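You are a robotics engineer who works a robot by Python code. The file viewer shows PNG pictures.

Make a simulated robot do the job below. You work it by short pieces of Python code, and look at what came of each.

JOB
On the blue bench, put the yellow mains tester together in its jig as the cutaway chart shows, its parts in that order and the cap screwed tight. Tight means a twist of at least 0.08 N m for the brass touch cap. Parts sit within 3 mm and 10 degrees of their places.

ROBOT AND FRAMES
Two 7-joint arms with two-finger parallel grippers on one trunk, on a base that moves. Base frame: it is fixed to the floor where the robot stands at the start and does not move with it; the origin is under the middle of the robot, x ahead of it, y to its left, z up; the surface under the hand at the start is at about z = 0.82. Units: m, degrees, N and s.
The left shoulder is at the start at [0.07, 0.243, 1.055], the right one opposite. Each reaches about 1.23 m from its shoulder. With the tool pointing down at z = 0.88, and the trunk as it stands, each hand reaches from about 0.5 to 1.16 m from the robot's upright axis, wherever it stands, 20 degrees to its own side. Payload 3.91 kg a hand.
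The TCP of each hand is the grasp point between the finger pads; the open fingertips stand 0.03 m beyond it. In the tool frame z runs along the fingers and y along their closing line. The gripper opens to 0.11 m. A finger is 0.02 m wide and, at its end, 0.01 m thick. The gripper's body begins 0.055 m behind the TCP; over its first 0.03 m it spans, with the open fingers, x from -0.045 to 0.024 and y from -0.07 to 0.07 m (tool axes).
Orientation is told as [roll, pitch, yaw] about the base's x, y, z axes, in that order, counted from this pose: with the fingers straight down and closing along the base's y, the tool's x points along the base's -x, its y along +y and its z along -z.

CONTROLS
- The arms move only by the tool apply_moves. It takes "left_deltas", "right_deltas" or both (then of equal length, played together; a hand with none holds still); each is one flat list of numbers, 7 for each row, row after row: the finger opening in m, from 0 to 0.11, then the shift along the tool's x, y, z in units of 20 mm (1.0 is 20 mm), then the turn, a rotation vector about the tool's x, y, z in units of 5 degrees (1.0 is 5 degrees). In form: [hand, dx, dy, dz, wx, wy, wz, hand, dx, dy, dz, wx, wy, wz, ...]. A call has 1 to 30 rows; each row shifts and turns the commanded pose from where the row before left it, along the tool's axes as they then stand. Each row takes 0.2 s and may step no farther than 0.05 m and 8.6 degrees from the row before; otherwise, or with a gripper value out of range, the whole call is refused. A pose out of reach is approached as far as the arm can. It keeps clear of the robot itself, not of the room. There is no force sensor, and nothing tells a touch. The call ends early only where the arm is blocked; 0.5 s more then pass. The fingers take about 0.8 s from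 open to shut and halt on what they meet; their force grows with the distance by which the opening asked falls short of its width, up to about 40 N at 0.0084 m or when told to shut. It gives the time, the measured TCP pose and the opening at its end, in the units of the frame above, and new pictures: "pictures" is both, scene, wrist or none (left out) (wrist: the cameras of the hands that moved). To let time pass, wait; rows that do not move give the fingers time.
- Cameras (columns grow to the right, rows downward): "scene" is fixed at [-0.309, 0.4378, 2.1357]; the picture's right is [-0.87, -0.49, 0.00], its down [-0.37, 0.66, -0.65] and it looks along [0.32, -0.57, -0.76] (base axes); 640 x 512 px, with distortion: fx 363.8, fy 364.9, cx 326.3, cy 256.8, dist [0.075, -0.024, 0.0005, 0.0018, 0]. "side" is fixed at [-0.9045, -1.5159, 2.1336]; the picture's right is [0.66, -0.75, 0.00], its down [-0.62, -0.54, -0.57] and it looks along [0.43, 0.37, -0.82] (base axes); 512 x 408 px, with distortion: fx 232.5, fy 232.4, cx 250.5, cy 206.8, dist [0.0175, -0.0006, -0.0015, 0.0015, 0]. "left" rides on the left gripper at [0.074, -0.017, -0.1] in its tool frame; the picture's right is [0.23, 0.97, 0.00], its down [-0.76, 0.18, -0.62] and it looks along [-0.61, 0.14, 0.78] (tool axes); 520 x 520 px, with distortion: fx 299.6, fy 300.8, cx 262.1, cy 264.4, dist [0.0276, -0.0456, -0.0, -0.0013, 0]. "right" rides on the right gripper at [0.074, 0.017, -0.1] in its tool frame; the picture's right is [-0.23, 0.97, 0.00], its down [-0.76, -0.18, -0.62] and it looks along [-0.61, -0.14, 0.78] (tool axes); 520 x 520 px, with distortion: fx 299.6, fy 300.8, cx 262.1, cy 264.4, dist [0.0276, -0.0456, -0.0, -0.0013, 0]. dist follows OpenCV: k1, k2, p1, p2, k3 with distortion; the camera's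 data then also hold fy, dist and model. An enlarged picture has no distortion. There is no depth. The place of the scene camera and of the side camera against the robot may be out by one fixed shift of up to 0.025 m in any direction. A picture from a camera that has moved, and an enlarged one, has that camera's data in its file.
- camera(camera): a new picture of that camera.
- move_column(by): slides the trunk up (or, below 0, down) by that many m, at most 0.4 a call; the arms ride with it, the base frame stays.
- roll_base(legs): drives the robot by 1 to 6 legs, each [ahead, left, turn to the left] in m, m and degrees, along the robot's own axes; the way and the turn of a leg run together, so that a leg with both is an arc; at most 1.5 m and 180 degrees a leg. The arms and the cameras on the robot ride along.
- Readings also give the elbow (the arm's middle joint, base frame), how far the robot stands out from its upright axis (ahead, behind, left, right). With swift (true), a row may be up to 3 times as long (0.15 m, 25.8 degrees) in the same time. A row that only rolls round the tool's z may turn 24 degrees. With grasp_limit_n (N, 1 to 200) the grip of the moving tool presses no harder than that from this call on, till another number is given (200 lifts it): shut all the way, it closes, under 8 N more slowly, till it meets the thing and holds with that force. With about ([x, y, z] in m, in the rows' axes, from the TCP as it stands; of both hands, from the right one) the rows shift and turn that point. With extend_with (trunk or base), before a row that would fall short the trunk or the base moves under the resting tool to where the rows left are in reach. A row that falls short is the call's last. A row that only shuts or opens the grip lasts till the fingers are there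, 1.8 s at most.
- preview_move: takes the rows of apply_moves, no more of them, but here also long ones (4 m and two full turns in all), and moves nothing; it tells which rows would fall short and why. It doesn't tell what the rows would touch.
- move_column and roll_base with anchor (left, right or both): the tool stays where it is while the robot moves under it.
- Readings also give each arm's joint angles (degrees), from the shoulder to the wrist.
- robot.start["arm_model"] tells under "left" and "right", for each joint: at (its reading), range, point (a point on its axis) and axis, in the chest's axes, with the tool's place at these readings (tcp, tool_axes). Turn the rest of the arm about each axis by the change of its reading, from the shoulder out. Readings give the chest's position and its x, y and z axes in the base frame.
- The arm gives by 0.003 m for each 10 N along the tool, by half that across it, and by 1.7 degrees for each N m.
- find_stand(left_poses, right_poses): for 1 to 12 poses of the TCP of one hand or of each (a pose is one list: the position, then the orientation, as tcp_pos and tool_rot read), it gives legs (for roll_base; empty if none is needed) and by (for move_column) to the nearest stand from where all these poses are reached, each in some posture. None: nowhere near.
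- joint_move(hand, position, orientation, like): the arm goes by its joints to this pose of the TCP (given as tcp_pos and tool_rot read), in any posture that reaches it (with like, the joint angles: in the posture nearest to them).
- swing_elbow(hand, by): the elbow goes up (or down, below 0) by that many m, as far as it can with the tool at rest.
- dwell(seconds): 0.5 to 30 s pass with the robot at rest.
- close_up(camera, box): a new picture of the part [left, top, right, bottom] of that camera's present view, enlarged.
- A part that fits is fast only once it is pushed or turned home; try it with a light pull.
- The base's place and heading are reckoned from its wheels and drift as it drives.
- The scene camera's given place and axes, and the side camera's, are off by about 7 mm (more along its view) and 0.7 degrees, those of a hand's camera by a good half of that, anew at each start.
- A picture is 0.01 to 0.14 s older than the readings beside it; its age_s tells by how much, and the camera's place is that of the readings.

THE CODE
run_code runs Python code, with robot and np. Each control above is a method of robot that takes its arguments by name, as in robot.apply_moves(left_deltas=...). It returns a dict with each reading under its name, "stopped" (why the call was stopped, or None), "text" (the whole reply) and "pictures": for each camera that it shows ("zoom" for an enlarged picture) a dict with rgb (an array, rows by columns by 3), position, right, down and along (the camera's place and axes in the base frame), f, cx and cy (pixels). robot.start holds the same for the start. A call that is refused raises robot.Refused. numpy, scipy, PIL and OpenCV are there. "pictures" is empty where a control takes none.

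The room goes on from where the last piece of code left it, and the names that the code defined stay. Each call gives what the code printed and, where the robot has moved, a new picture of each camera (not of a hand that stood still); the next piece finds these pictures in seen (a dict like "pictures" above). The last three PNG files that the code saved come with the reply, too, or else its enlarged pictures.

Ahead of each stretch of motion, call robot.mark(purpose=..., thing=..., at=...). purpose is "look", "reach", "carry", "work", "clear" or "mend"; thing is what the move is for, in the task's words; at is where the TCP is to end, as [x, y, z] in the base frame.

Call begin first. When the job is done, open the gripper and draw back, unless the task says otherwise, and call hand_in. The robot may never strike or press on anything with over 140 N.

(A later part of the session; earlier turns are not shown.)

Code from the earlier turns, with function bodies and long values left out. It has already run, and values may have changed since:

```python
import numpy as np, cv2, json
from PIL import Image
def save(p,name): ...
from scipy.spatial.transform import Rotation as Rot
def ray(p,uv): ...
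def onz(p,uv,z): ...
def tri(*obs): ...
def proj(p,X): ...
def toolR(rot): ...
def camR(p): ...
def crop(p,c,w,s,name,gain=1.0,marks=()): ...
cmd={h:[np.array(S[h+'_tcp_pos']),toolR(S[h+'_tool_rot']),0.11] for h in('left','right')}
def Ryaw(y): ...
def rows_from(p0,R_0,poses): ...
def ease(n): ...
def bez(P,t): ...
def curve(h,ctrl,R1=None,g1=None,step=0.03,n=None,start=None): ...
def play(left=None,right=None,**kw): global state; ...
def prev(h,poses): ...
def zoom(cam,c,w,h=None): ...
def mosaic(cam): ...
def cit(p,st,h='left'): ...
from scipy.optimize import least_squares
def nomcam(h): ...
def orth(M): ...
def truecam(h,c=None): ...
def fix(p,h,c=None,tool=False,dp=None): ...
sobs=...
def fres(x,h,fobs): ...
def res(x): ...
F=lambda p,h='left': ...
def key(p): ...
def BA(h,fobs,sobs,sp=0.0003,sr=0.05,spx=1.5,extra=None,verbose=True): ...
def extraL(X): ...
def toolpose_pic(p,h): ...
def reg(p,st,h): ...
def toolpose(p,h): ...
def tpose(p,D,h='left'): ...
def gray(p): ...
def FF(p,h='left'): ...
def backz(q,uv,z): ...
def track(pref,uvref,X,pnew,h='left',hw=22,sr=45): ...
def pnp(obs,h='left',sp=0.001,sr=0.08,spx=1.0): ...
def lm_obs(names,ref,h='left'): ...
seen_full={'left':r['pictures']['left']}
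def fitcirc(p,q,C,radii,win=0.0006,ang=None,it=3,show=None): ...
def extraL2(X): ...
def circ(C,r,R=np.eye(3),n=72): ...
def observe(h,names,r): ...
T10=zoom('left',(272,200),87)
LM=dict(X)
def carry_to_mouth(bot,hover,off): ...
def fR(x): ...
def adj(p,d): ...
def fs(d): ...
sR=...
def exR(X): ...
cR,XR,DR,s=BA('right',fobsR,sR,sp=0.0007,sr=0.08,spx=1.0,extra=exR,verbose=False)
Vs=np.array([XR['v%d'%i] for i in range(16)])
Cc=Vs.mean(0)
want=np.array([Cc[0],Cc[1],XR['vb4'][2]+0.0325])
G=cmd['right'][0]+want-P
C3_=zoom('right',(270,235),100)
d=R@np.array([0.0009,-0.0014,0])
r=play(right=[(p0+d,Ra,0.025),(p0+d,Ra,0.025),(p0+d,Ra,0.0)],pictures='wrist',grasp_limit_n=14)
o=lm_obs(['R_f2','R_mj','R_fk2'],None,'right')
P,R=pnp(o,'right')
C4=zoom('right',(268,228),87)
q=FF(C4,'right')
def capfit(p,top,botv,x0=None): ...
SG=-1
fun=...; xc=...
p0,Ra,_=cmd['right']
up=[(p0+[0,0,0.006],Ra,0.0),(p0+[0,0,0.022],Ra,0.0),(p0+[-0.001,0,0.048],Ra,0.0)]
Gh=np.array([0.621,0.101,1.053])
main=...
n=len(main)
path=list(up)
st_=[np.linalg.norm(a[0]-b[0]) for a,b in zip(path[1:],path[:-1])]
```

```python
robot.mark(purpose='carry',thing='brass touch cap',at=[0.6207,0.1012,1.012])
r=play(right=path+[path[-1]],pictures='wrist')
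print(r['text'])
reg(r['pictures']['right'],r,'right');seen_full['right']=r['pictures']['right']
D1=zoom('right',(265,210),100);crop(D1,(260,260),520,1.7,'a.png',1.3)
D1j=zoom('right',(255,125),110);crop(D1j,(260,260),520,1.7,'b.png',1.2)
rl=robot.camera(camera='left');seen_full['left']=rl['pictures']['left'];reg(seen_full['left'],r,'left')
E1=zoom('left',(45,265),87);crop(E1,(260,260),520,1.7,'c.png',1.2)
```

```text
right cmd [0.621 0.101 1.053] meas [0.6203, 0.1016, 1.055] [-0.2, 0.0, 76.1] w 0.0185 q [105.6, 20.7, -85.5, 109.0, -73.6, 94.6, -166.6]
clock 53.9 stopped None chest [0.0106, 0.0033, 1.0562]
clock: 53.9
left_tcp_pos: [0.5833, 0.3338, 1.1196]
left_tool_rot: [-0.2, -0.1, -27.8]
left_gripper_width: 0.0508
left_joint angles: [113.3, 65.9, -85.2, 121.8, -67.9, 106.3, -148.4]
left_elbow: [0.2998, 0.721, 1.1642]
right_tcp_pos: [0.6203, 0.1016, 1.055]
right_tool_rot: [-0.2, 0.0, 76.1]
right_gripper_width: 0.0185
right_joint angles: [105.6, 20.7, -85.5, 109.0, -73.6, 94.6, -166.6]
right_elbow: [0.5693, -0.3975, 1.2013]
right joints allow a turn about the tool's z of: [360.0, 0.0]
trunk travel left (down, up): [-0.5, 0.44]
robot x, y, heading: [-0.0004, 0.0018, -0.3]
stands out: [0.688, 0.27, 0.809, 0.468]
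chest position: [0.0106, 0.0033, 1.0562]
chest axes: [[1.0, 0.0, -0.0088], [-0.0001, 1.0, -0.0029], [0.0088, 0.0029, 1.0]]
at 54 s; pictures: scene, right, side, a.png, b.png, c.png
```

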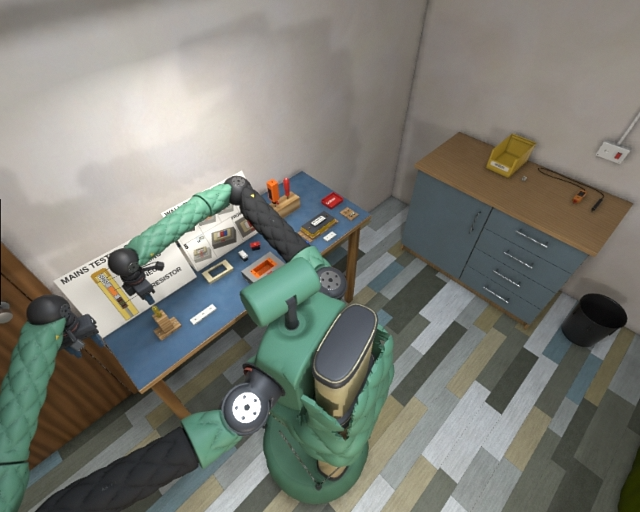

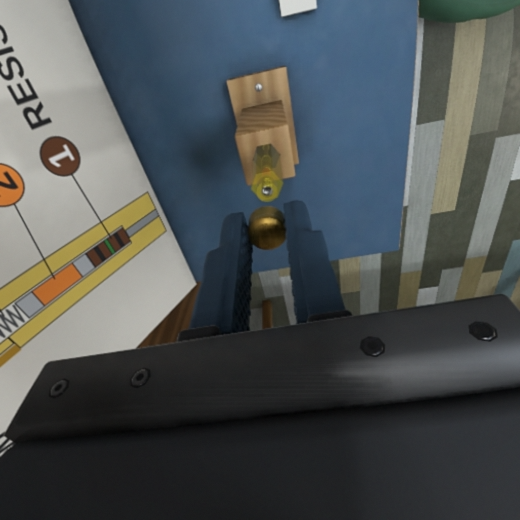

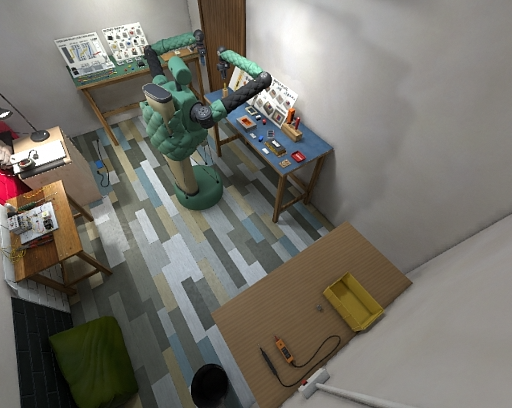

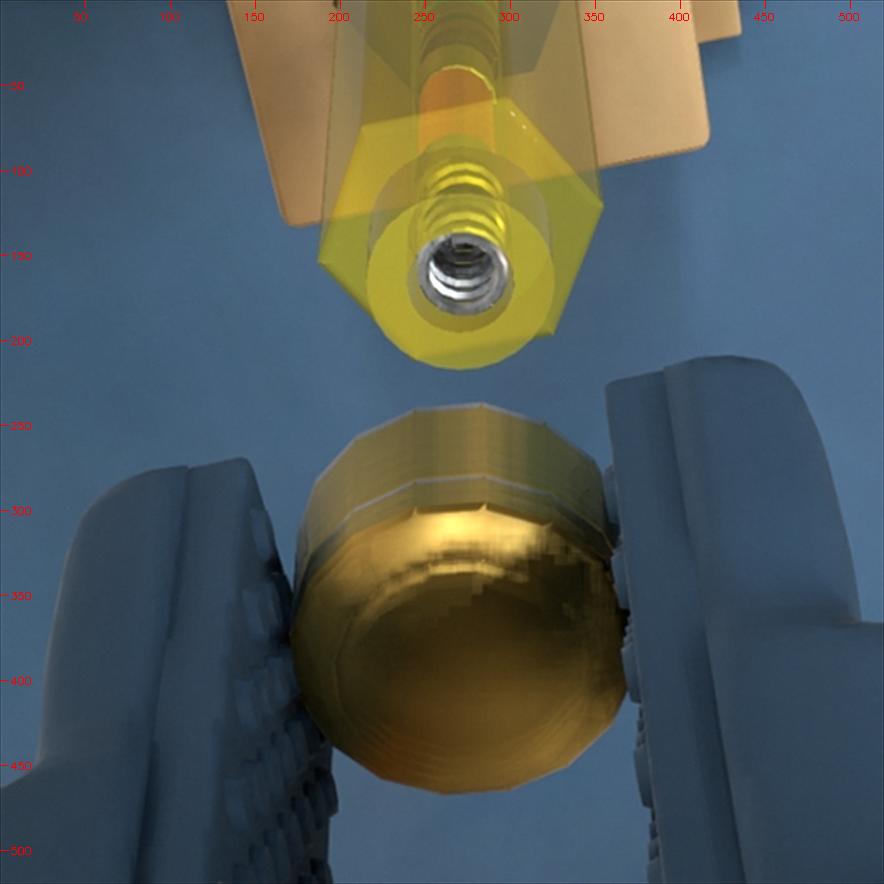

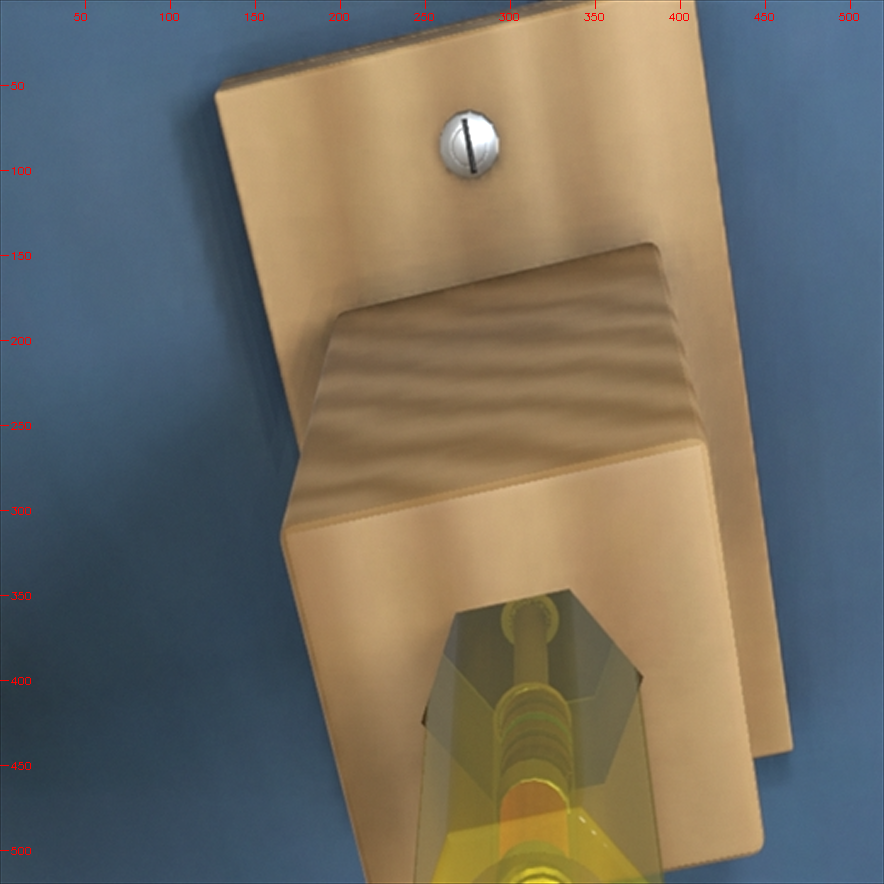

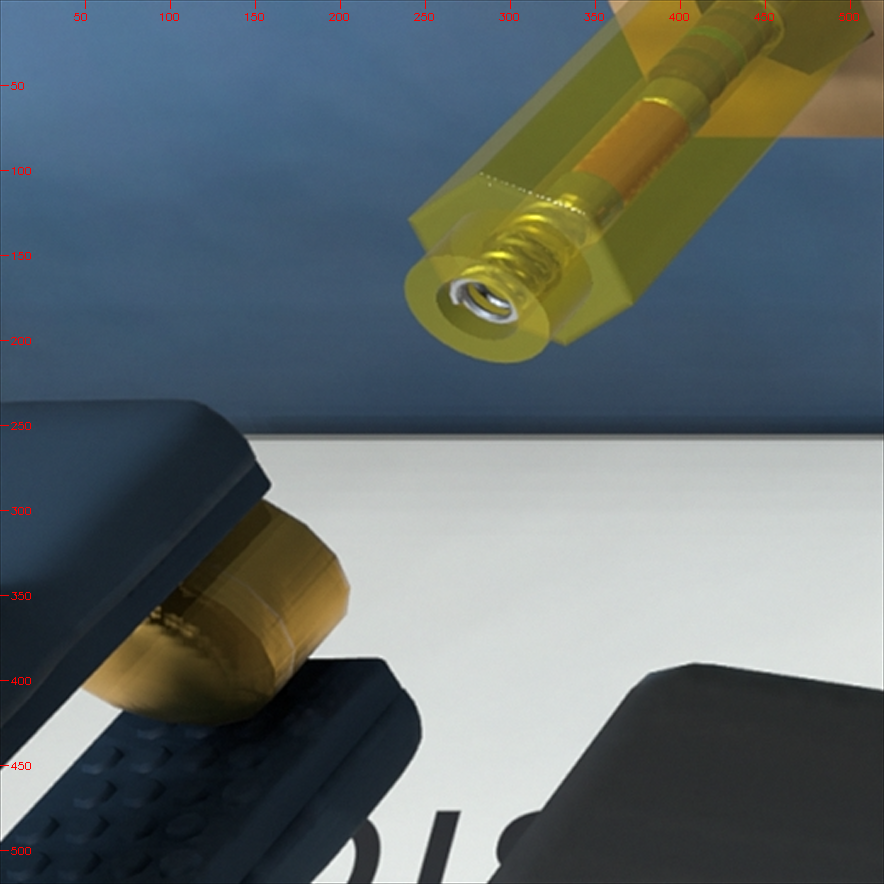

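```python
q=FF(D1,'right');C,rad,u,m=fitcirc(D1,q,onz(q,(271,165),LM['top'][2]),[0.00648],win=0.0004);print(C,rad,u,m)
Dk=zoom('right',(298,20),87);crop(Dk,(260,130),300,3,'a.png')
oD=[(D1,u,LM['top']),(D1j,(268,360),LM['h3']),(D1j,(335,346),LM['h0']),(D1j,(378.5,398),LM['h1']),(D1j,(276,85),LM['screw']),(D1j,(126,54),LM['b1']),(D1j,(467,440),LM['b3'])]
P,R=pnp(oD,'right',sp=0.002,sr=0.3)
print('mouth in tool',R.T@(LM['top']-P))
q=FF(D1,'right');print(fitcirc(D1,q,LM['top'],[0.00648],win=0.0004))
for k in('r1','r2'): print(k,proj(FF(Dk,'right'),LM[k]))
xc2,fun=capfit(D1,{3:(244,300),4:(285,296),5:(324,307),10:(335,450),11:(300,464),12:(261,467),13:(226,457)},{2:(210,258),3:(244,241),4:(284,237),5:(321,249)})
print(xc2[:3]*1e3,np.degrees(xc2[3:]),fun.round(1))
# left camera pose
Ej=zoom('left',(105,195),100);crop(Ej,(260,260),520,1.7,'b.png',1.2,marks=proj(FF(Ej),[LM[k] for k in('b1','b2','b3','p1','p2','p3','h1','h2','h0')]))
```

```text
[0.62080544 0.10308709 0.98437205] [np.float64(0.0065199750762325185)] [270.44737269 166.21197566] 0.015517192273021771
pnp d [ 0.12 -1.35 -0.91] [-0.12  0.03  0.03] sd [0.22 0.37 0.67] res [-0.1 -0.1  0.3  0.1 -0.2  0.2  0.1 -0.1 -0.2 -0.1  0.1  0.  -0.  -0. ] TCP [0.62042 0.10025 1.05409]
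mouth in tool [-0.00125965  0.00023065  0.06971819]
(array([0.62071406, 0.10120956, 0.98437205]), [np.float64(0.0064822170140012)], array([270.44702735, 166.20214786]), np.float64(0.014376971540952261))
r1 [[163.5775516  107.34768573]]
r2 [[368.15098383  51.64069067]]
[-0.50855276 -0.063313   21.73636757] [ -0.58483941   0.44216113 -71.31796126] [-0.4 -0.5  0.1  0.2  0.5 -0.  -0.2 -0.1  0.2  0.4  0.9  0.1 -0.9  0.9
  0.  -0.8  0.4 -0.  -0.4  0.8 -0.2 -0.8 -0.6  0.4  0.6]
at 54 s; pictures: a.png, b.png
```

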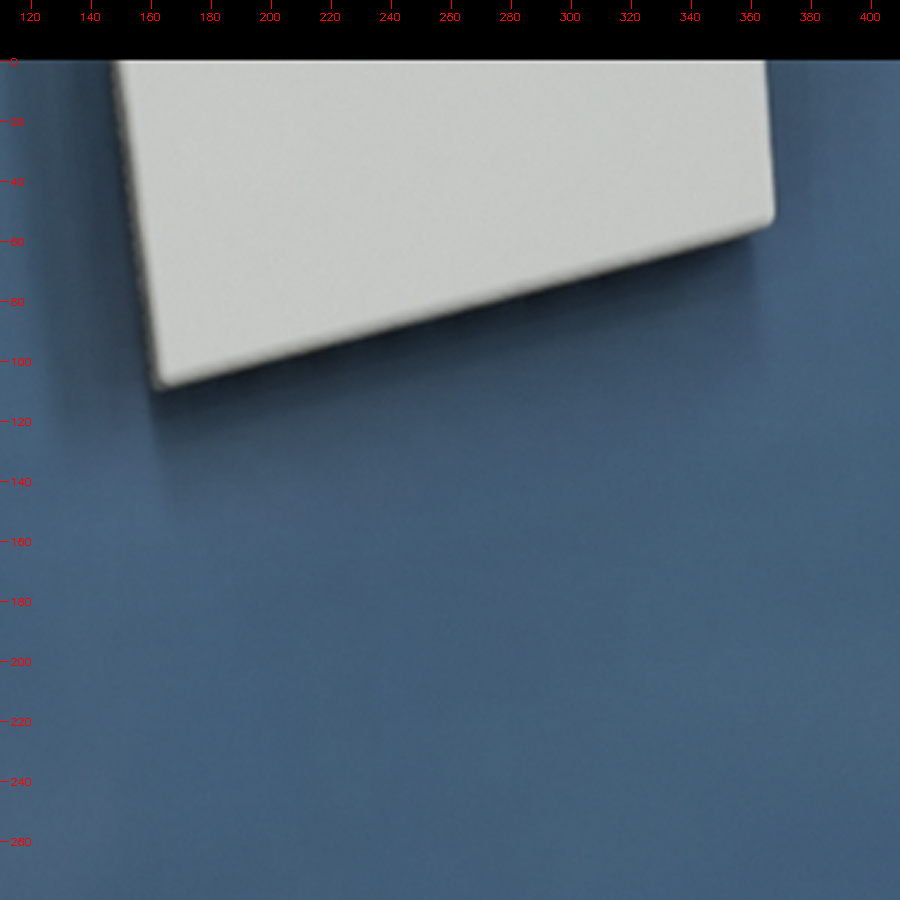

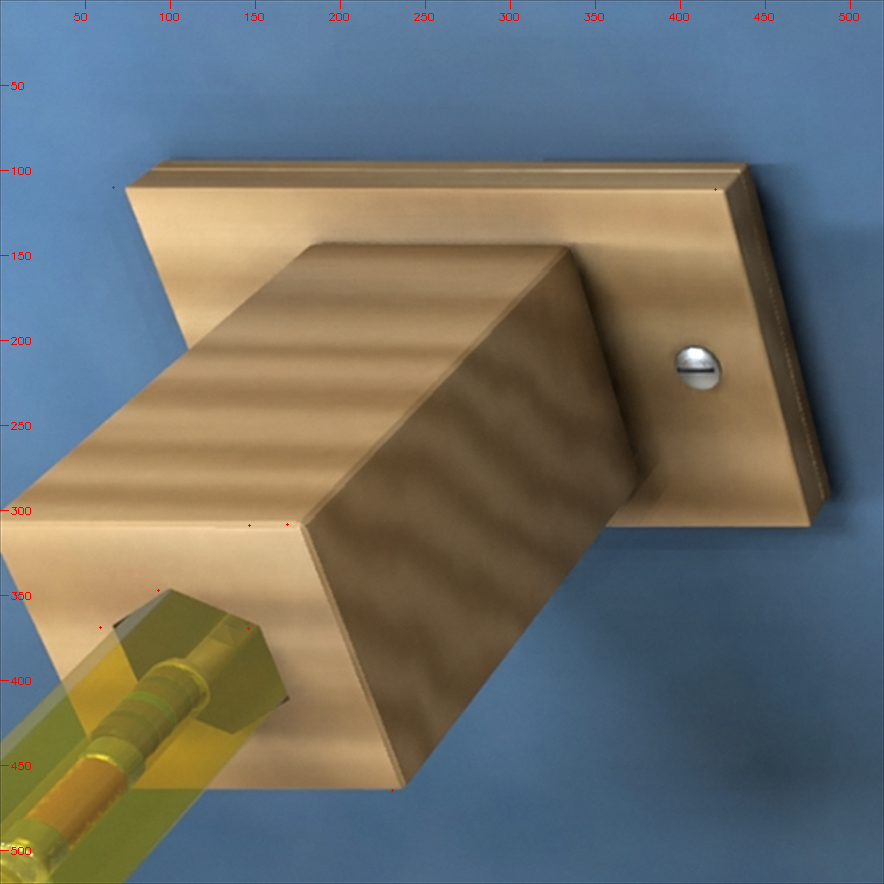

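```python
for k,(p,uv) in dict(h3=(D1j,(268,360)),h0=(D1j,(335,346)),h1=(D1j,(378.5,398)),screw=(D1j,(276,85)),b1=(D1j,(126,54)),b3=(D1j,(467,440)),r1=(Dk,(163,108)),r2=(Dk,(368,53.5)),p1=(D1j,(415,258)),p4=(D1j,(165,312))).items():
    sobs['Q_'+k]=[(p,uv)];LM['Q_'+k]=onz(FF(p,'right'),uv,LM[k][2])
QN=['Q_'+k for k in('h3','h0','h1','screw','b1','r1','r2','p1','p4')]
qE=FF(E1);C,rad,uE,m=fitcirc(E1,qE,onz(qE,(281,181),LM['top'][2]),[0.00648],win=0.0004);print(rad,uE,m)
oE=[(E1,uE,LM['top']),(Ej,(66,367.5),LM['h0']),(Ej,(100,346),LM['h1']),(Ej,(152,368),LM['h2']),(Ej,(73.5,110),LM['b2']),(Ej,(427,111),LM['b3'])]
pnp(oE,'left',sp=0.002,sr=0.2)
for k,(p,uv) in dict(h0=(Ej,(66,367.5)),h1=(Ej,(100,346)),h2=(Ej,(152,368)),b2=(Ej,(73.5,110)),b3=(Ej,(427,111)),p3=(Ej,(237,463))).items():
    sobs['E_'+k]=[(p,uv)];LM['E_'+k]=onz(FF(p),uv,LM[k][2])
EN=['E_'+k for k in('h0','h1','h2','b2','b3','p3')]
print('hex corner',tri((FF(D1,'right'),(354,120)),(FF(E1),(373,177))),tri((FF(D1,'right'),(354,120)),(FF(T10),(293,240))), tri((FF(D1,'right'),(301,57)),(FF(T10),(180,268))))
cb=np.array([-0.00035,0.00005,0.0324])
want=LM['top']+[0,0,0.002]-R@cb
G=cmd['right'][0]+want-P
r=play(right=curve('right',[G],n=4)+[(G,cmd['right'][1],0.0)],pictures='wrist')
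def observeR(r):
    reg(r['pictures']['right'],r,'right');seen_full['right']=r['pictures']['right']
    o=lm_obs(QN,None,'right');return pnp(o,'right',sp=0.002,sr=0.15)
def observeL(r):
    seen_full['left']=robot.camera(camera='left')['pictures']['left'];reg(seen_full['left'],r,'left')
    o=lm_obs(EN,None,'left');return pnp(o,'left',sp=0.001,sr=0.1)
P,R=observeR(r);print('mouth in tool',R.T@(LM['top']-P),cb)
observeL(r)
D2=zoom('right',(265,210),87);q=FF(D2,'right');crop(D2,(260,290),400,2.2,'a.png',1.3,marks=proj(q,circ(LM['top'],0.00648)))
E2=zoom('left',(45,255),87);q=FF(E2);crop(E2,(260,260),260,3.4,'b.png',1.5,marks=np.vstack([proj(q,circ(LM['top'],0.00648,n=36)),proj(q,circ(P+R@cb,0.0095,n=48))]))
```

```text
[np.float64(0.006449394336435193)] [280.39648784 181.78499478] 0.026878196586501563
pnp d [-0.17 -0.84  0.54] [-0.07  0.09  0.01] sd [0.8  0.91 0.57] res [-0.1  0.3  0.   0.3 -0.2 -0.4  0.5 -0.1  0.2 -0.2 -0.5  0.1] TCP [0.58313 0.33296 1.12014]
hex corner (array([0.6193, 0.1073, 0.9749]), [0.0087, 0.0087]) (array([0.6107, 0.1039, 0.9758]), [0.0001, 0.0001]) (array([0.6131, 0.0939, 0.9761]), [0.0, 0.0])
right cmd [0.6212 0.1017 1.0177] meas [0.6206, 0.1018, 1.0201] [-0.2, 0.1, 76.1] w 0.0185 q [103.4, 20.7, -86.8, 110.2, -76.1, 93.1, -165.9]
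clock 55.0 stopped None chest [0.0108, 0.0034, 1.0562]
Q_h3 [260.9 263.1] 0.99; Q_h0 [262.7 262. ] 0.98; Q_h1 [259.7 263.6] 0.98; Q_screw [261.4 262.8] 0.98; Q_b1 [261.  268.5] 1.0; Q_r1 [259.2  88.1] 1.0; Q_r2 [257.4  33.3] 1.0; Q_p1 [258.4 262. ] 0.99; Q_p4 [261.3 267.3] 0.99; 
pnp d [-0.24 -0.24 -0.44] [-0.03 -0.02  0.04] sd [0.15 0.22 0.37] res [ 0.4  0.1 -0.2 -0.1 -0.4 -0.6  0.1  0.6 -0.2  0.   0.1 -0.2 -0.1 -0.2
  0.1  0.5  0.2 -0.1] TCP [0.62036 0.10156 1.01966]
mouth in tool [ 0.00013671 -0.00032641  0.03529394] [-3.50e-04  5.00e-05  3.24e-02]
E_h0 [272.2 262.9] 0.99; E_h1 [275.8 261.6] 1.0; E_h2 [274.  262.3] 0.98; E_b2 [273.3 265.9] 1.0; E_b3 [268.1 262.4] 0.99; E_p3 [269.3 258.7] 0.99; 
pnp d [-0.4  -0.76  0.7 ] [-0.06  0.03 -0.01] sd [0.49 0.54 0.54] res [ 0.3 -0.  -0.6  0.   0.   0.1 -0.1  0.1  0.  -0.2  0.2  0. ] TCP [0.5831  0.33324 1.1201 ]
at 55 s; pictures: scene, right, side, a.png, b.png
```

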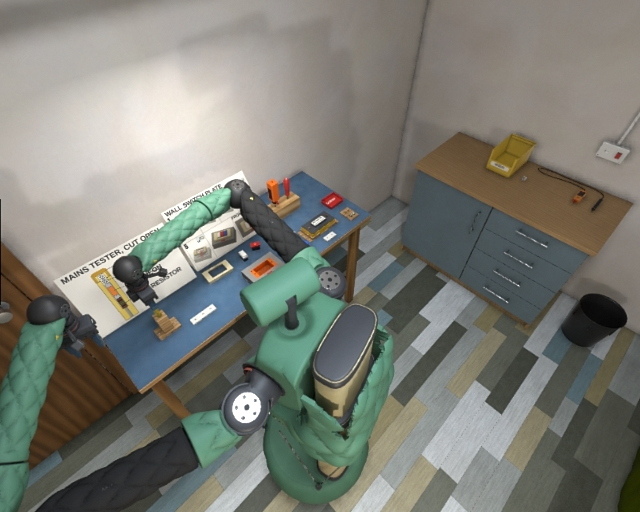

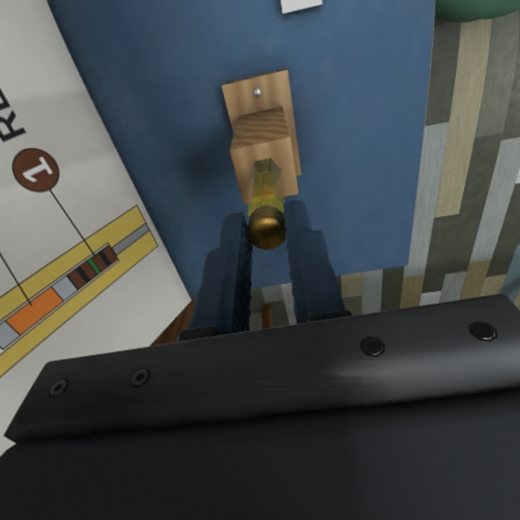

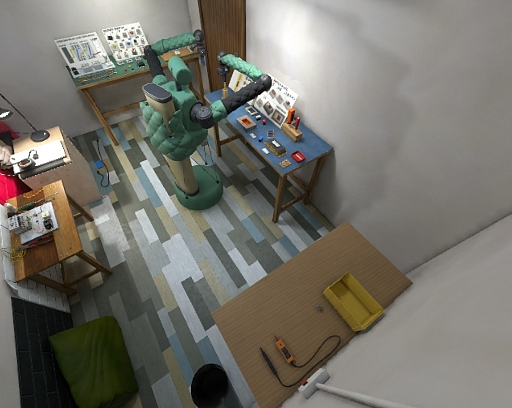

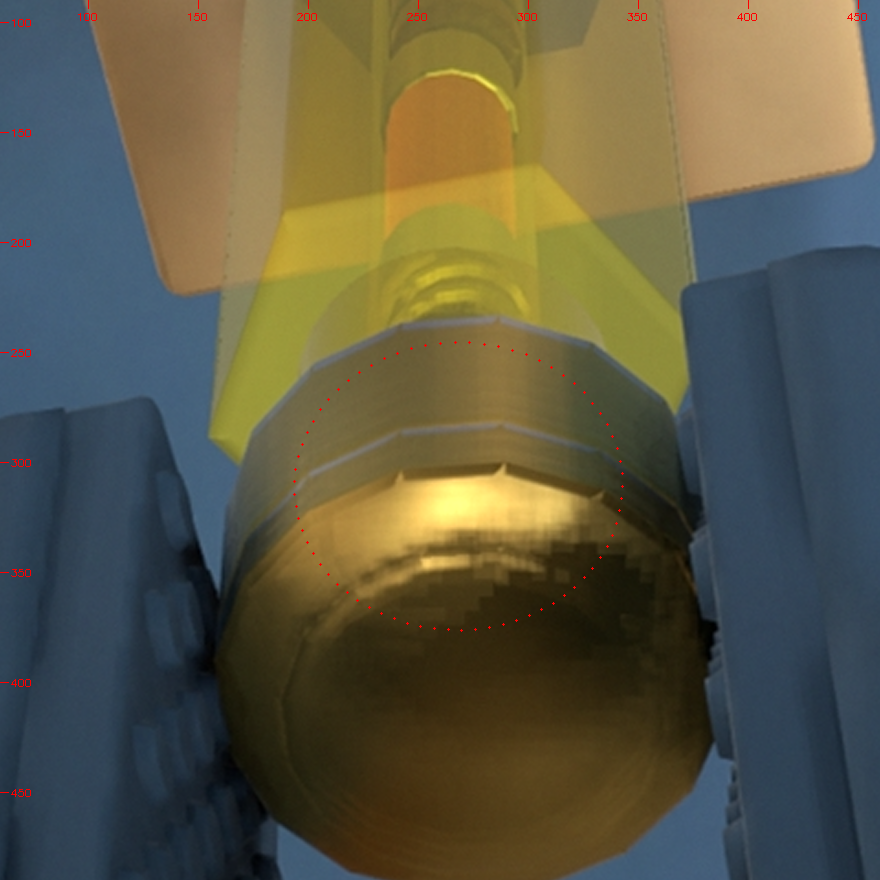

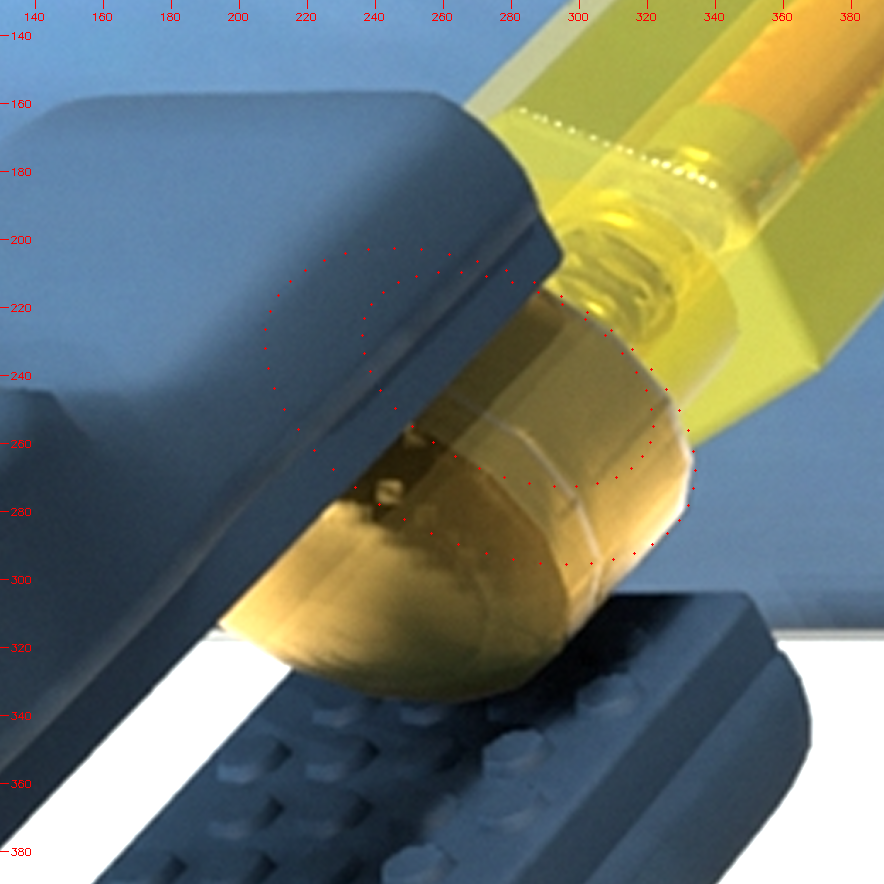

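```python
want=LM['top']-R@cb;d=want-P;print(d*1e3)
p0,Ra,_=cmd['right'];G=p0+[d[0],d[1],0]
zmouth=p0[2]+d[2]   # commanded z at which the rim is level with the mouth
r=play(right=[(np.array([G[0],G[1],zmouth+z]),Ra,0.0) for z in(0.0012,-0.0008,-0.003,-0.005,-0.0065,-0.0065)],pictures='wrist')
P,R=observeR(r);print('mouth in tool',R.T@(LM['top']-P),cb,'cmd-true',(cmd['right'][0]-P)*1e3)
observeL(r)
D3=zoom('right',(265,210),87);q=FF(D3,'right');crop(D3,(260,320),400,2.2,'a.png',1.3,marks=proj(q,circ(P+R@cb,0.0095)))
E3=zoom('left',(45,255),87);q=FF(E3);crop(E3,(290,240),260,3.4,'b.png',1.5,marks=np.vstack([proj(q,circ(P+R@cb,0.0095,n=48))]))
```

```text
[ 0.25548947 -0.57529943 -2.8908862 ]
right cmd [0.6214 0.1012 1.0083] meas [0.6199, 0.1028, 1.0114] [-0.3, 0.1, 76.1] w 0.0185 q [103.6, 20.7, -87.6, 110.2, -76.2, 92.4, -166.1]
clock 56.2 stopped None chest [0.0076, 0.0033, 1.0538]
Q_h3 [267.6 261. ] 0.96; Q_h0 [275.5 264.4] 0.92; Q_h1 [273.9 261.6] 0.96; Q_screw [271.4 262.9] 0.98; Q_b1 [270.9 267.6] 1.0; Q_r1 [267.5  81.9] 1.0; Q_r2 [266.6  24.9] 1.0; Q_p1 [275.2 261. ] 0.99; Q_p4 [271.7 262.1] 0.99; 
pnp d [ 0.96 -0.93  0.64] [-0.08  0.02  0.07] sd [0.14 0.21 0.35] res [ 2.5 -0.5 -1.  -0.2 -0.6 -0.3 -0.1  0.5 -0.2  0.3  0.1 -0.5  0.1 -0.2
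 -0.3  0.7 -0.6  0.2] TCP [0.62086 0.10187 1.01204]
mouth in tool [0.00056637 0.0001109  0.02767473] [-3.50e-04  5.00e-05  3.24e-02] cmd-true [ 0.55662147 -0.69580654 -3.75700663]
E_h0 [275.5 257.8] 0.92; E_h1 [274.3 262.9] 0.99; E_h2 [271.7 258.1] 0.98; E_b2 [275.4 266.6] 0.99; E_b3 [269.8 263.2] 1.0; E_p3 [271.6 259.4] 0.99; 
pnp d [-0.7  -0.86  0.88] [-0.05 -0.01 -0.  ] sd [0.49 0.54 0.54] res [ 0.4  0.4 -1.7 -0.3 -0.1 -0.3  0.2  0.3  0.3 -0.   0.9 -0. ] TCP [0.5824  0.33304 1.12058]
at 56 s; pictures: scene, right, side, a.png, b.png
```

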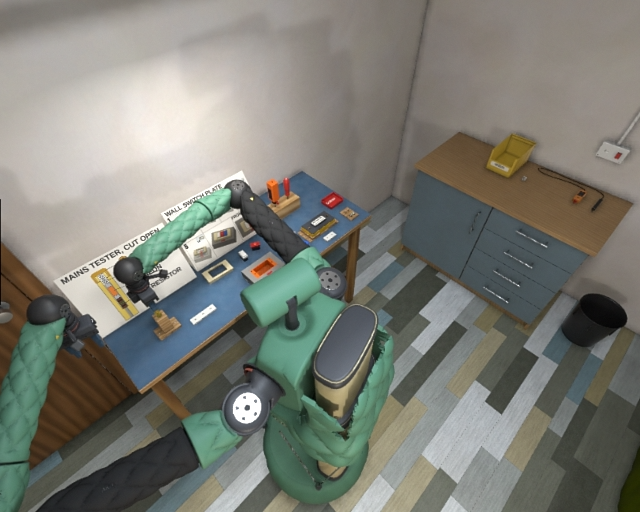

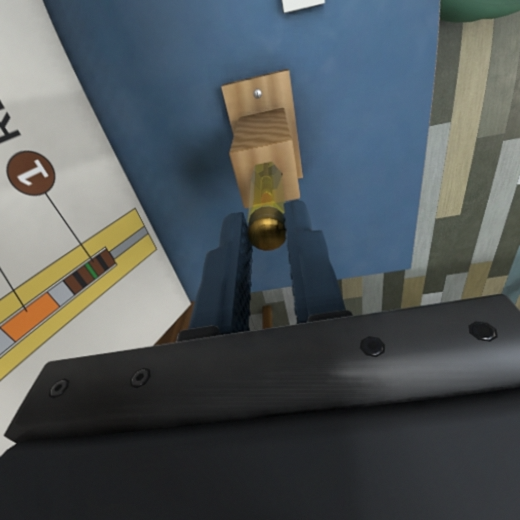

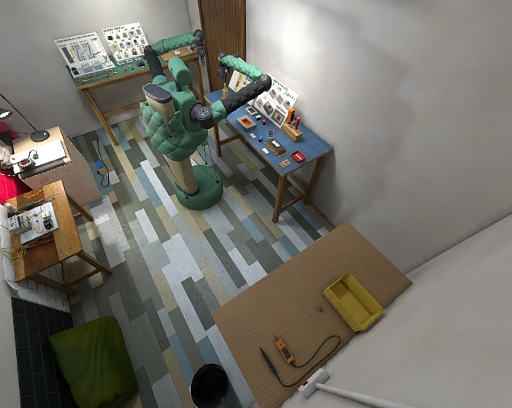

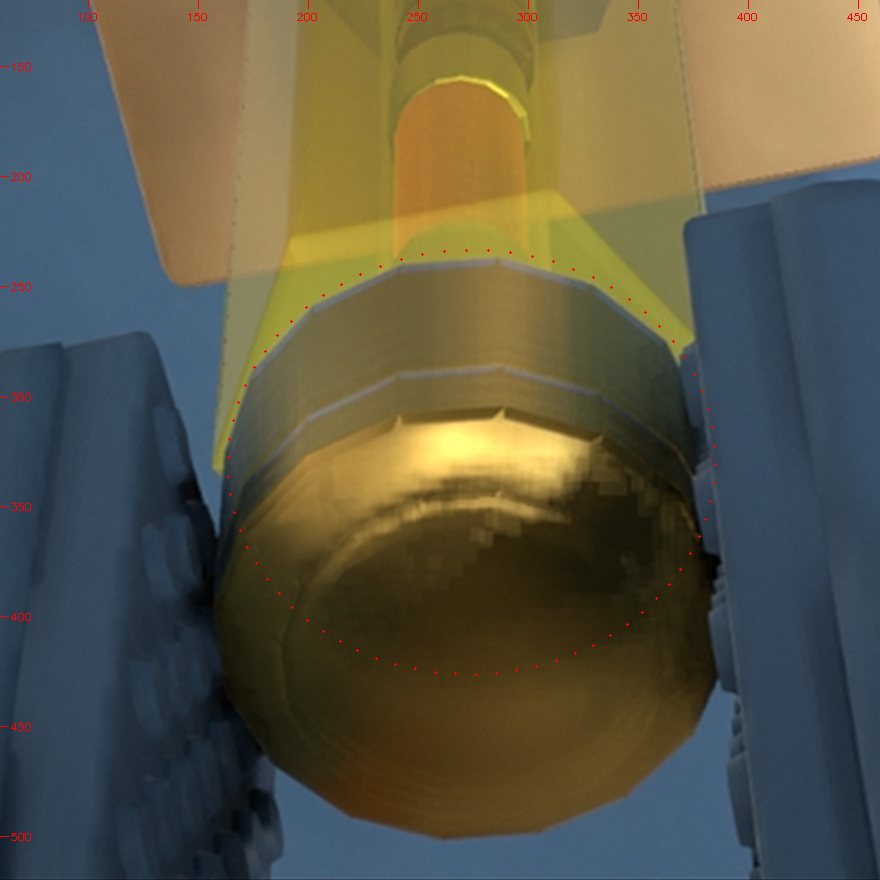

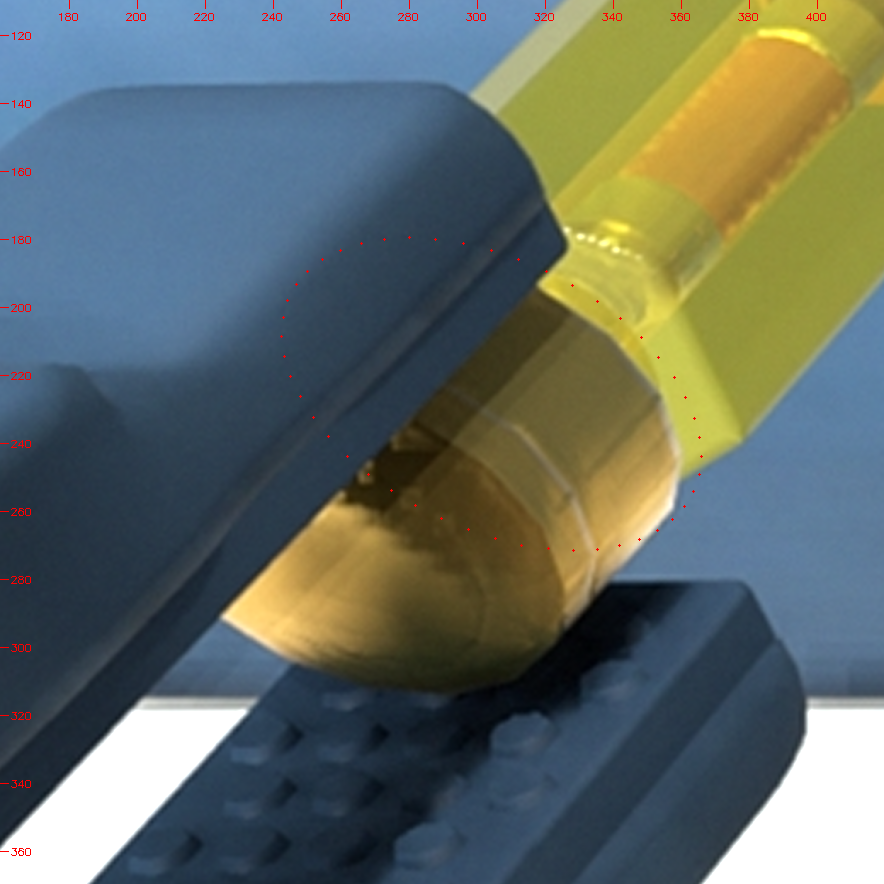

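```python
robot.mark(purpose='work',thing='brass touch cap',at=[0.6207,0.1012,1.009])
yawR=76.0;co=np.array([-0.0004,0,0])
AX=cmd['right'][0]+cmd['right'][1]@co
def turn(deg,dz,step=8.0,grip=0.0,hold=0):
    global yawR,AX
    n=int(np.ceil(abs(deg)/step));out=[]
    for i in range(1,n+1):
        Q=Ryaw(yawR-deg*i/n);out.append((AX+[0,0,dz*i/n]-Q@co,Q,grip))
    yawR-=deg;AX=AX+[0,0,dz]
    return out+[out[-1]]*hold
r=play(right=turn(120,-0.0004),pictures='wrist')
reg(r['pictures']['right'],r,'right');seen_full['right']=r['pictures']['right']
observeL(r)
D4=zoom('right',(265,210),87);crop(D4,(260,320),400,2.2,'a.png',1.3)
E4=zoom('left',(45,255),87);q=FF(E4);crop(E4,(290,240),260,3.4,'b.png',1.5,marks=np.vstack([proj(q,circ([LM['top'][0],LM['top'][1],0.9804],0.0095,n=48))]))
```

```text
right cmd [0.6212 0.1018 1.0079] meas [0.6205, 0.1025, 1.0094] [-0.2, -0.4, -44.1] w 0.0185 q [112.9, 20.2, -97.9, 110.0, -70.1, 83.4, -48.8]
clock 59.8 stopped None chest [0.0078, 0.0033, 1.0538]
E_h0 [273.8 262.7] 0.95; E_h1 [270.7 261.4] 0.99; E_h2 [269.9 262.3] 0.99; E_b2 [274.2 265.8] 1.0; E_b3 [269.  262.3] 0.99; E_p3 [270.7 258.8] 0.99; 
pnp d [-0.51 -0.87  0.56] [-0.05  0.02 -0.01] sd [0.49 0.54 0.54] res [ 0.1  0.1 -0.2  0.1 -0.2  0.1 -0.   0.2  0.1 -0.2  0.1 -0.3] TCP [0.58299 0.33303 1.12026]
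at 60 s; pictures: scene, right, side, a.png, b.png
```

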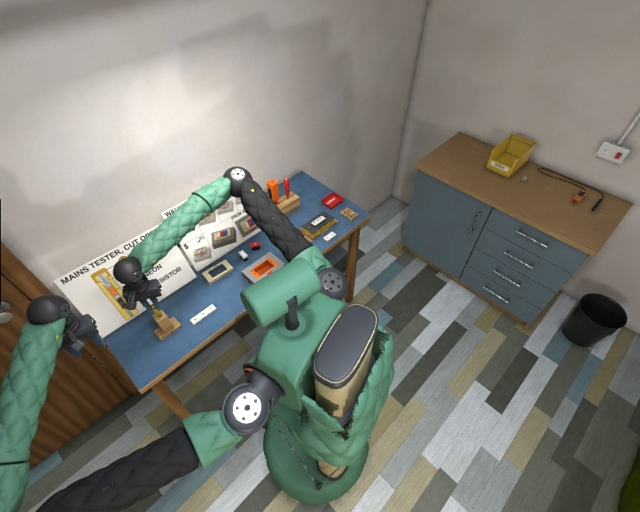

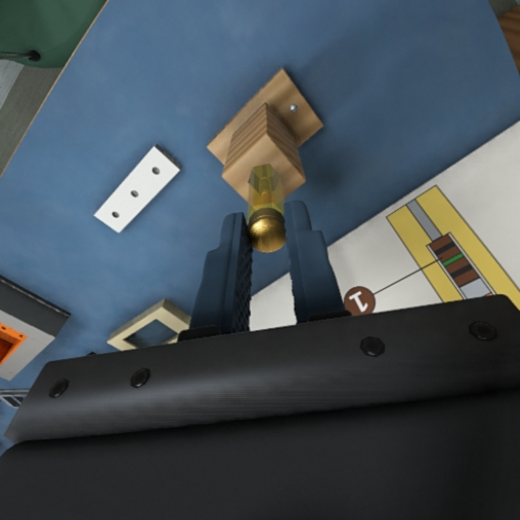

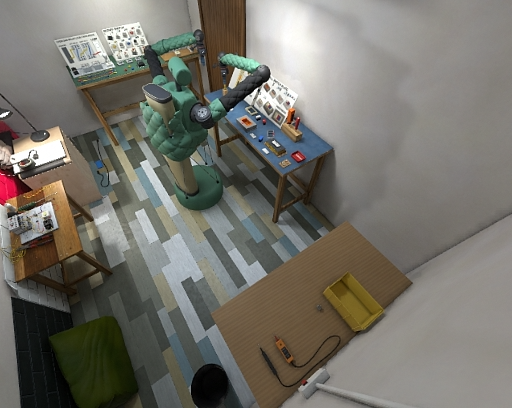

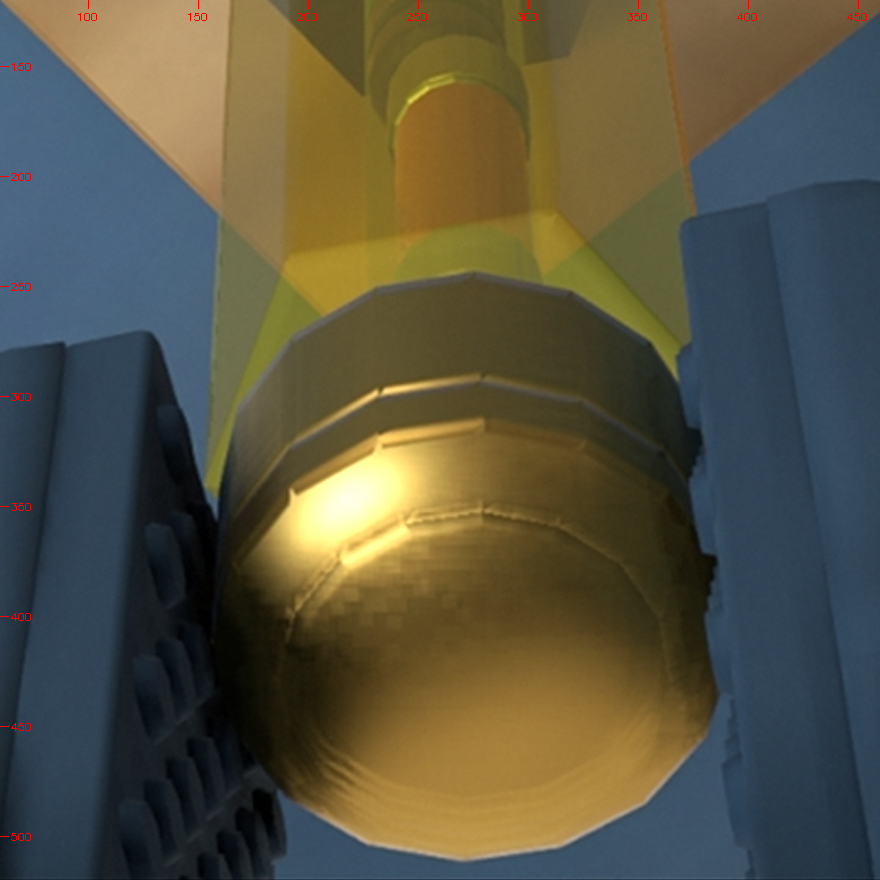

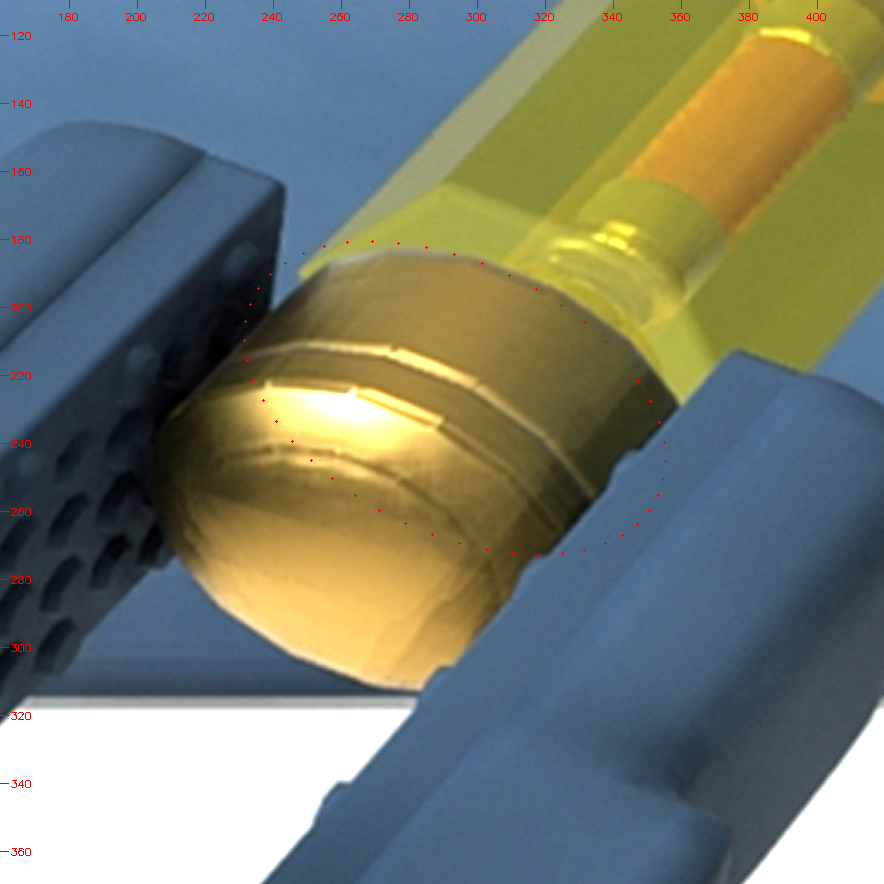

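```python
HAND={}
for k,ol in sobs.items():
    for p,uv in ol: HAND[key(p)]='right' if k[:2] in('R_','Q_') else 'left'
def track(pref,uvref,X,pnew,h='left',hw=22,sr=45):
    qr,qn=FF(pref,HAND.get(key(pref),h)),FF(pnew,h)
    X0=backz(qr,[uvref],X[2])[0];u0=proj(qn,X0)[0]
    if not(0<u0[0]<520 and 0<u0[1]<520): return u0,0.0
    g=np.mgrid[-hw:hw+1,-hw:hw+1];uv=np.stack([g[1].ravel()+u0[0],g[0].ravel()+u0[1]],1)
    m=proj(qr,backz(qn,uv,X[2])).astype(np.float32).reshape(2*hw+1,2*hw+1,2)
    T=cv2.remap(gray(pref),m[...,0],m[...,1],cv2.INTER_LINEAR,borderMode=cv2.BORDER_REPLICATE)
    c0=np.round(u0).astype(int);W=hw+sr
    I=cv2.getRectSubPix(gray(pnew),(2*W+1,2*W+1),(float(c0[0]),float(c0[1])))
    M=cv2.matchTemplate(I,T,cv2.TM_CCOEFF_NORMED);_,v,_,(ix,iy)=cv2.minMaxLoc(M)
    def par(a,b,c_): return 0.5*(a-c_)/(a-2*b+c_)
    dx=par(*M[iy,ix-1:ix+2]) if 0<ix<M.shape[1]-1 else 0;dy=par(*M[iy-1:iy+2,ix]) if 0<iy<M.shape[0]-1 else 0
    return np.array([c0[0]+ix+dx-sr,c0[1]+iy+dy-sr]),v
o=lm_obs(['b3','b2','r1','r2','r4','r3','p2','h1'],None,'right');P,R=pnp(o,'right',sp=0.002,sr=0.15)
print('cmd-true',(cmd['right'][0]-P)*1e3,'mouth in tool',R.T@(LM['top']-P))
def capfit(p,top,botv):
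    qt=fix(p,'right',tool=True)
    def pts(x,idx,dz):
        a=x[5]+np.array(idx)*np.radians(22.5)
        return x[:3]+Rot.from_rotvec([x[3],x[4],0]).apply(np.stack([0.0095*np.cos(a),0.0095*np.sin(a),np.full(len(a),dz)],1))
    def f(x):
        return np.r_[(proj(qt,pts(x,list(top),0))-np.array(list(top.values()))).ravel(),(proj(qt,pts(x,list(botv),0.0108))-np.array(list(botv.values()))).ravel(),x[3:5]/np.radians(1),(x[2]-0.0212)/0.001]
    s=least_squares(f,np.array([0,0,0.0215,0,0,np.radians(-70)]),x_scale=1e-3);print((s.x[:3]*1e3).round(2),np.degrees(s.x[3:]).round(1),s.fun.round(1));return s.x
capfit(D3,{3:(242,309),4:(289,304.5),5:(335,317),9:(376,453),10:(346,482),11:(306,498),12:(261,502),13:(219,491)},{2:(201,259),3:(242,239.5),4:(287,236.5),5:(330,248.5)})
capfit(D4,{2:(192,342),3:(232,317),4:(280,309),5:(326,319),9:(381,452),10:(354,486),11:(316,505),12:(271,511),13:(227,503),14:(191,483)},{2:(192,273),3:(231,250),4:(276,242.5),5:(320,252),6:(355,276)})
a=crop(E3,(330,220),110,7,None,1.5);b=crop(E4,(330,220),110,7,None,1.5);Image.fromarray(np.hstack([a,b])).save('a.png')
```

```text
b3 [253.6 264.6] 0.91; b2 [254.7 258.1] 0.99; r1 [257.7 255.6] 0.97; r2 [258.6 256.6] 0.97; r4 [256.4 256.6] 0.99; r3 [259.9 254.5] 0.98; p2 [253.8 254. ] 0.74; h1 [249.3 254.9] 0.97; 
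pnp d [1.08 0.17 1.05] [0.06 0.16 0.14] sd [0.22 0.16 0.32] res [ 0.  -0.2 -0.7 -1.5 -0.1 -0.  -0.1  1.9  0.6  0.3 -0.2 -0.8  0.4  0.3] TCP [0.62158 0.10267 1.01045]
cmd-true [-0.3562617  -0.83530438 -2.56365981] mouth in tool [-0.00034066 -0.00153509  0.02608757]
[ 0.16  0.05 20.08] [ -0.2   0.7 -71. ] [-0.5 -0.6  0.5  0.1  0.1  0.1  0.1  0.6 -0.2 -0.4 -0.3  0.3  0.5 -0.5
  0.1 -0.2  0.6 -0.2 -0.5  0.7 -0.2  0.  -0.3  0.1 -0.2  0.7 -1.1]
[ 0.11  0.05 19.08] [  0.8  -0.2 -75.8] [-0.4 -1.7 -0.   0.5 -0.3  0.9  0.6 -0.2  0.6  1.6 -0.1 -1.6 -0.7 -0.7
  0.2 -0.1  0.6  0.3 -0.4 -0.4  0.6 -0.1 -0.4  0.9 -0.5  1.  -0.3  0.2
  0.7 -0.8  0.8 -0.2 -2.1]
at 60 s; pictures: a.png
```

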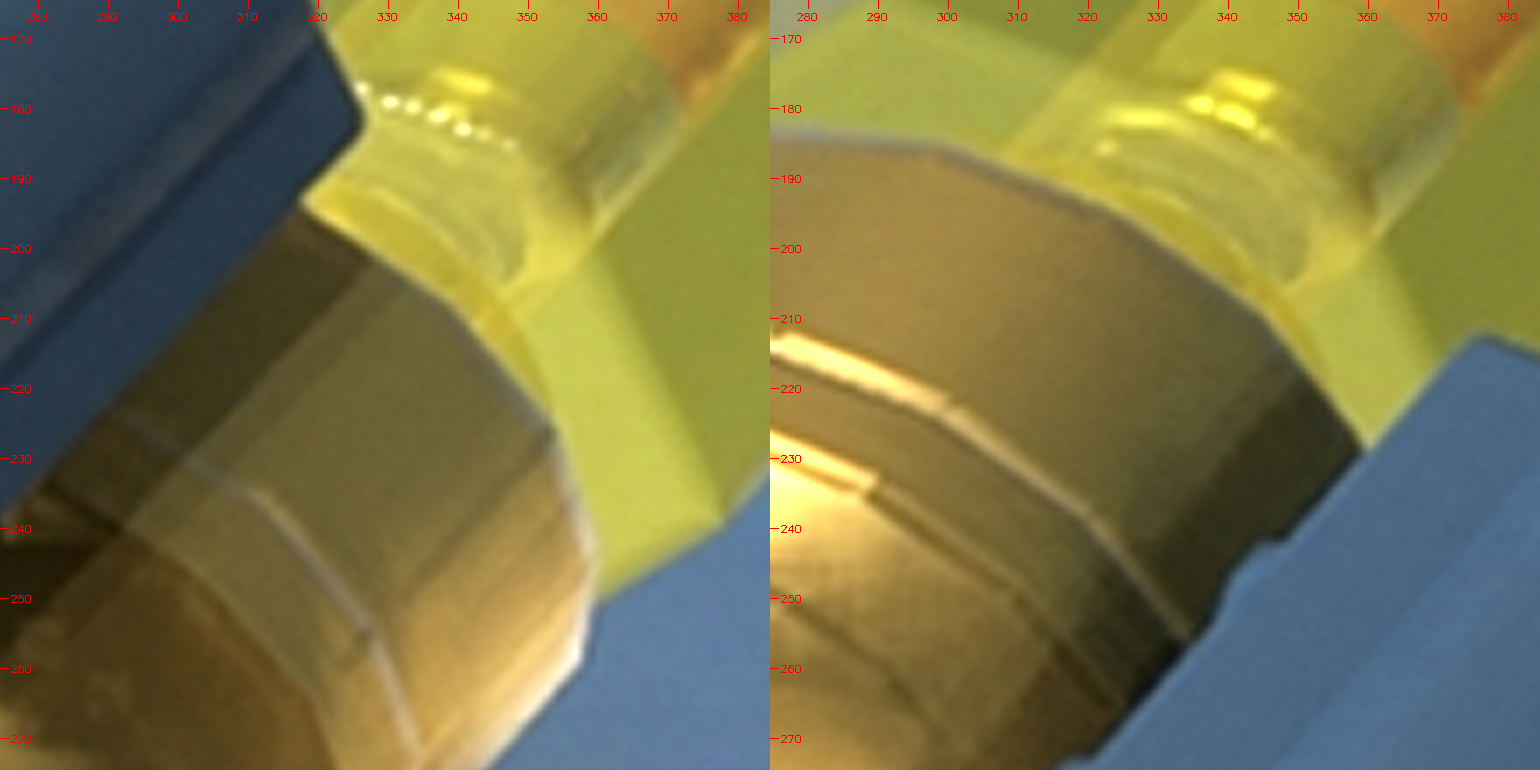

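```python
corr=R@np.array([-0.00045,-0.0015,0]);corr[2]=0;print(corr*1e3)
co=np.array([0.0,0,0]);AX=cmd['right'][0].copy()
pth=turn(210,-0.0012)
n=len(pth);pth=[(p+corr*min(1,(i+1)/4),Q,g) for i,(p,Q,g) in enumerate(pth)];AX=AX+corr
prev('right',pth)
r=play(right=pth,pictures='wrist',grasp_limit_n=25)
print([l for l in r['text'].split('\n') if 'allow' in l])
reg(r['pictures']['right'],r,'right');seen_full['right']=r['pictures']['right']
observeL(r)
D5=zoom('right',(265,210),87);crop(D5,(260,320),400,2.2,'a.png',1.3)
E5=zoom('left',(45,255),87);q=FF(E5);crop(E5,(290,240),260,3.4,'b.png',1.5,marks=np.vstack([proj(q,circ([LM['top'][0],LM['top'][1],0.9794],0.0095,n=48))]))
```

```text
[-0.71847766 -1.39148081  0.        ]
every row is in reach
right cmd [0.6205 0.1004 1.0067] meas [0.6195, 0.1011, 1.0088] [-0.1, 0.1, 106.1] w 0.0181 q [139.2, 9.8, -126.9, 110.4, -45.7, 57.6, 144.7]
clock 65.6 stopped None chest [0.0084, 0.0035, 1.0555]
["right joints allow a turn about the tool's z of: [50.0, -330.0]"]
E_h0 [278.9 268.8] 0.91; E_h1 [277.5 265. ] 0.97; E_h2 [270.1 258.1] 0.89; E_b2 [274. 266.] 0.96; E_b3 [269.2 263. ] 0.95; E_p3 [264.  244.1] 0.67; 
pnp d [-1.47 -1.75  0.06] [ 0.02 -0.24 -0.11] sd [0.49 0.56 0.57] res [-1.6 -7.  -3.6  1.1  3.1  2.9  0.9  2.6  1.2  0.7] TCP [0.58173 0.33225 1.11966]
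at 66 s; pictures: scene, right, side, a.png, b.png
```

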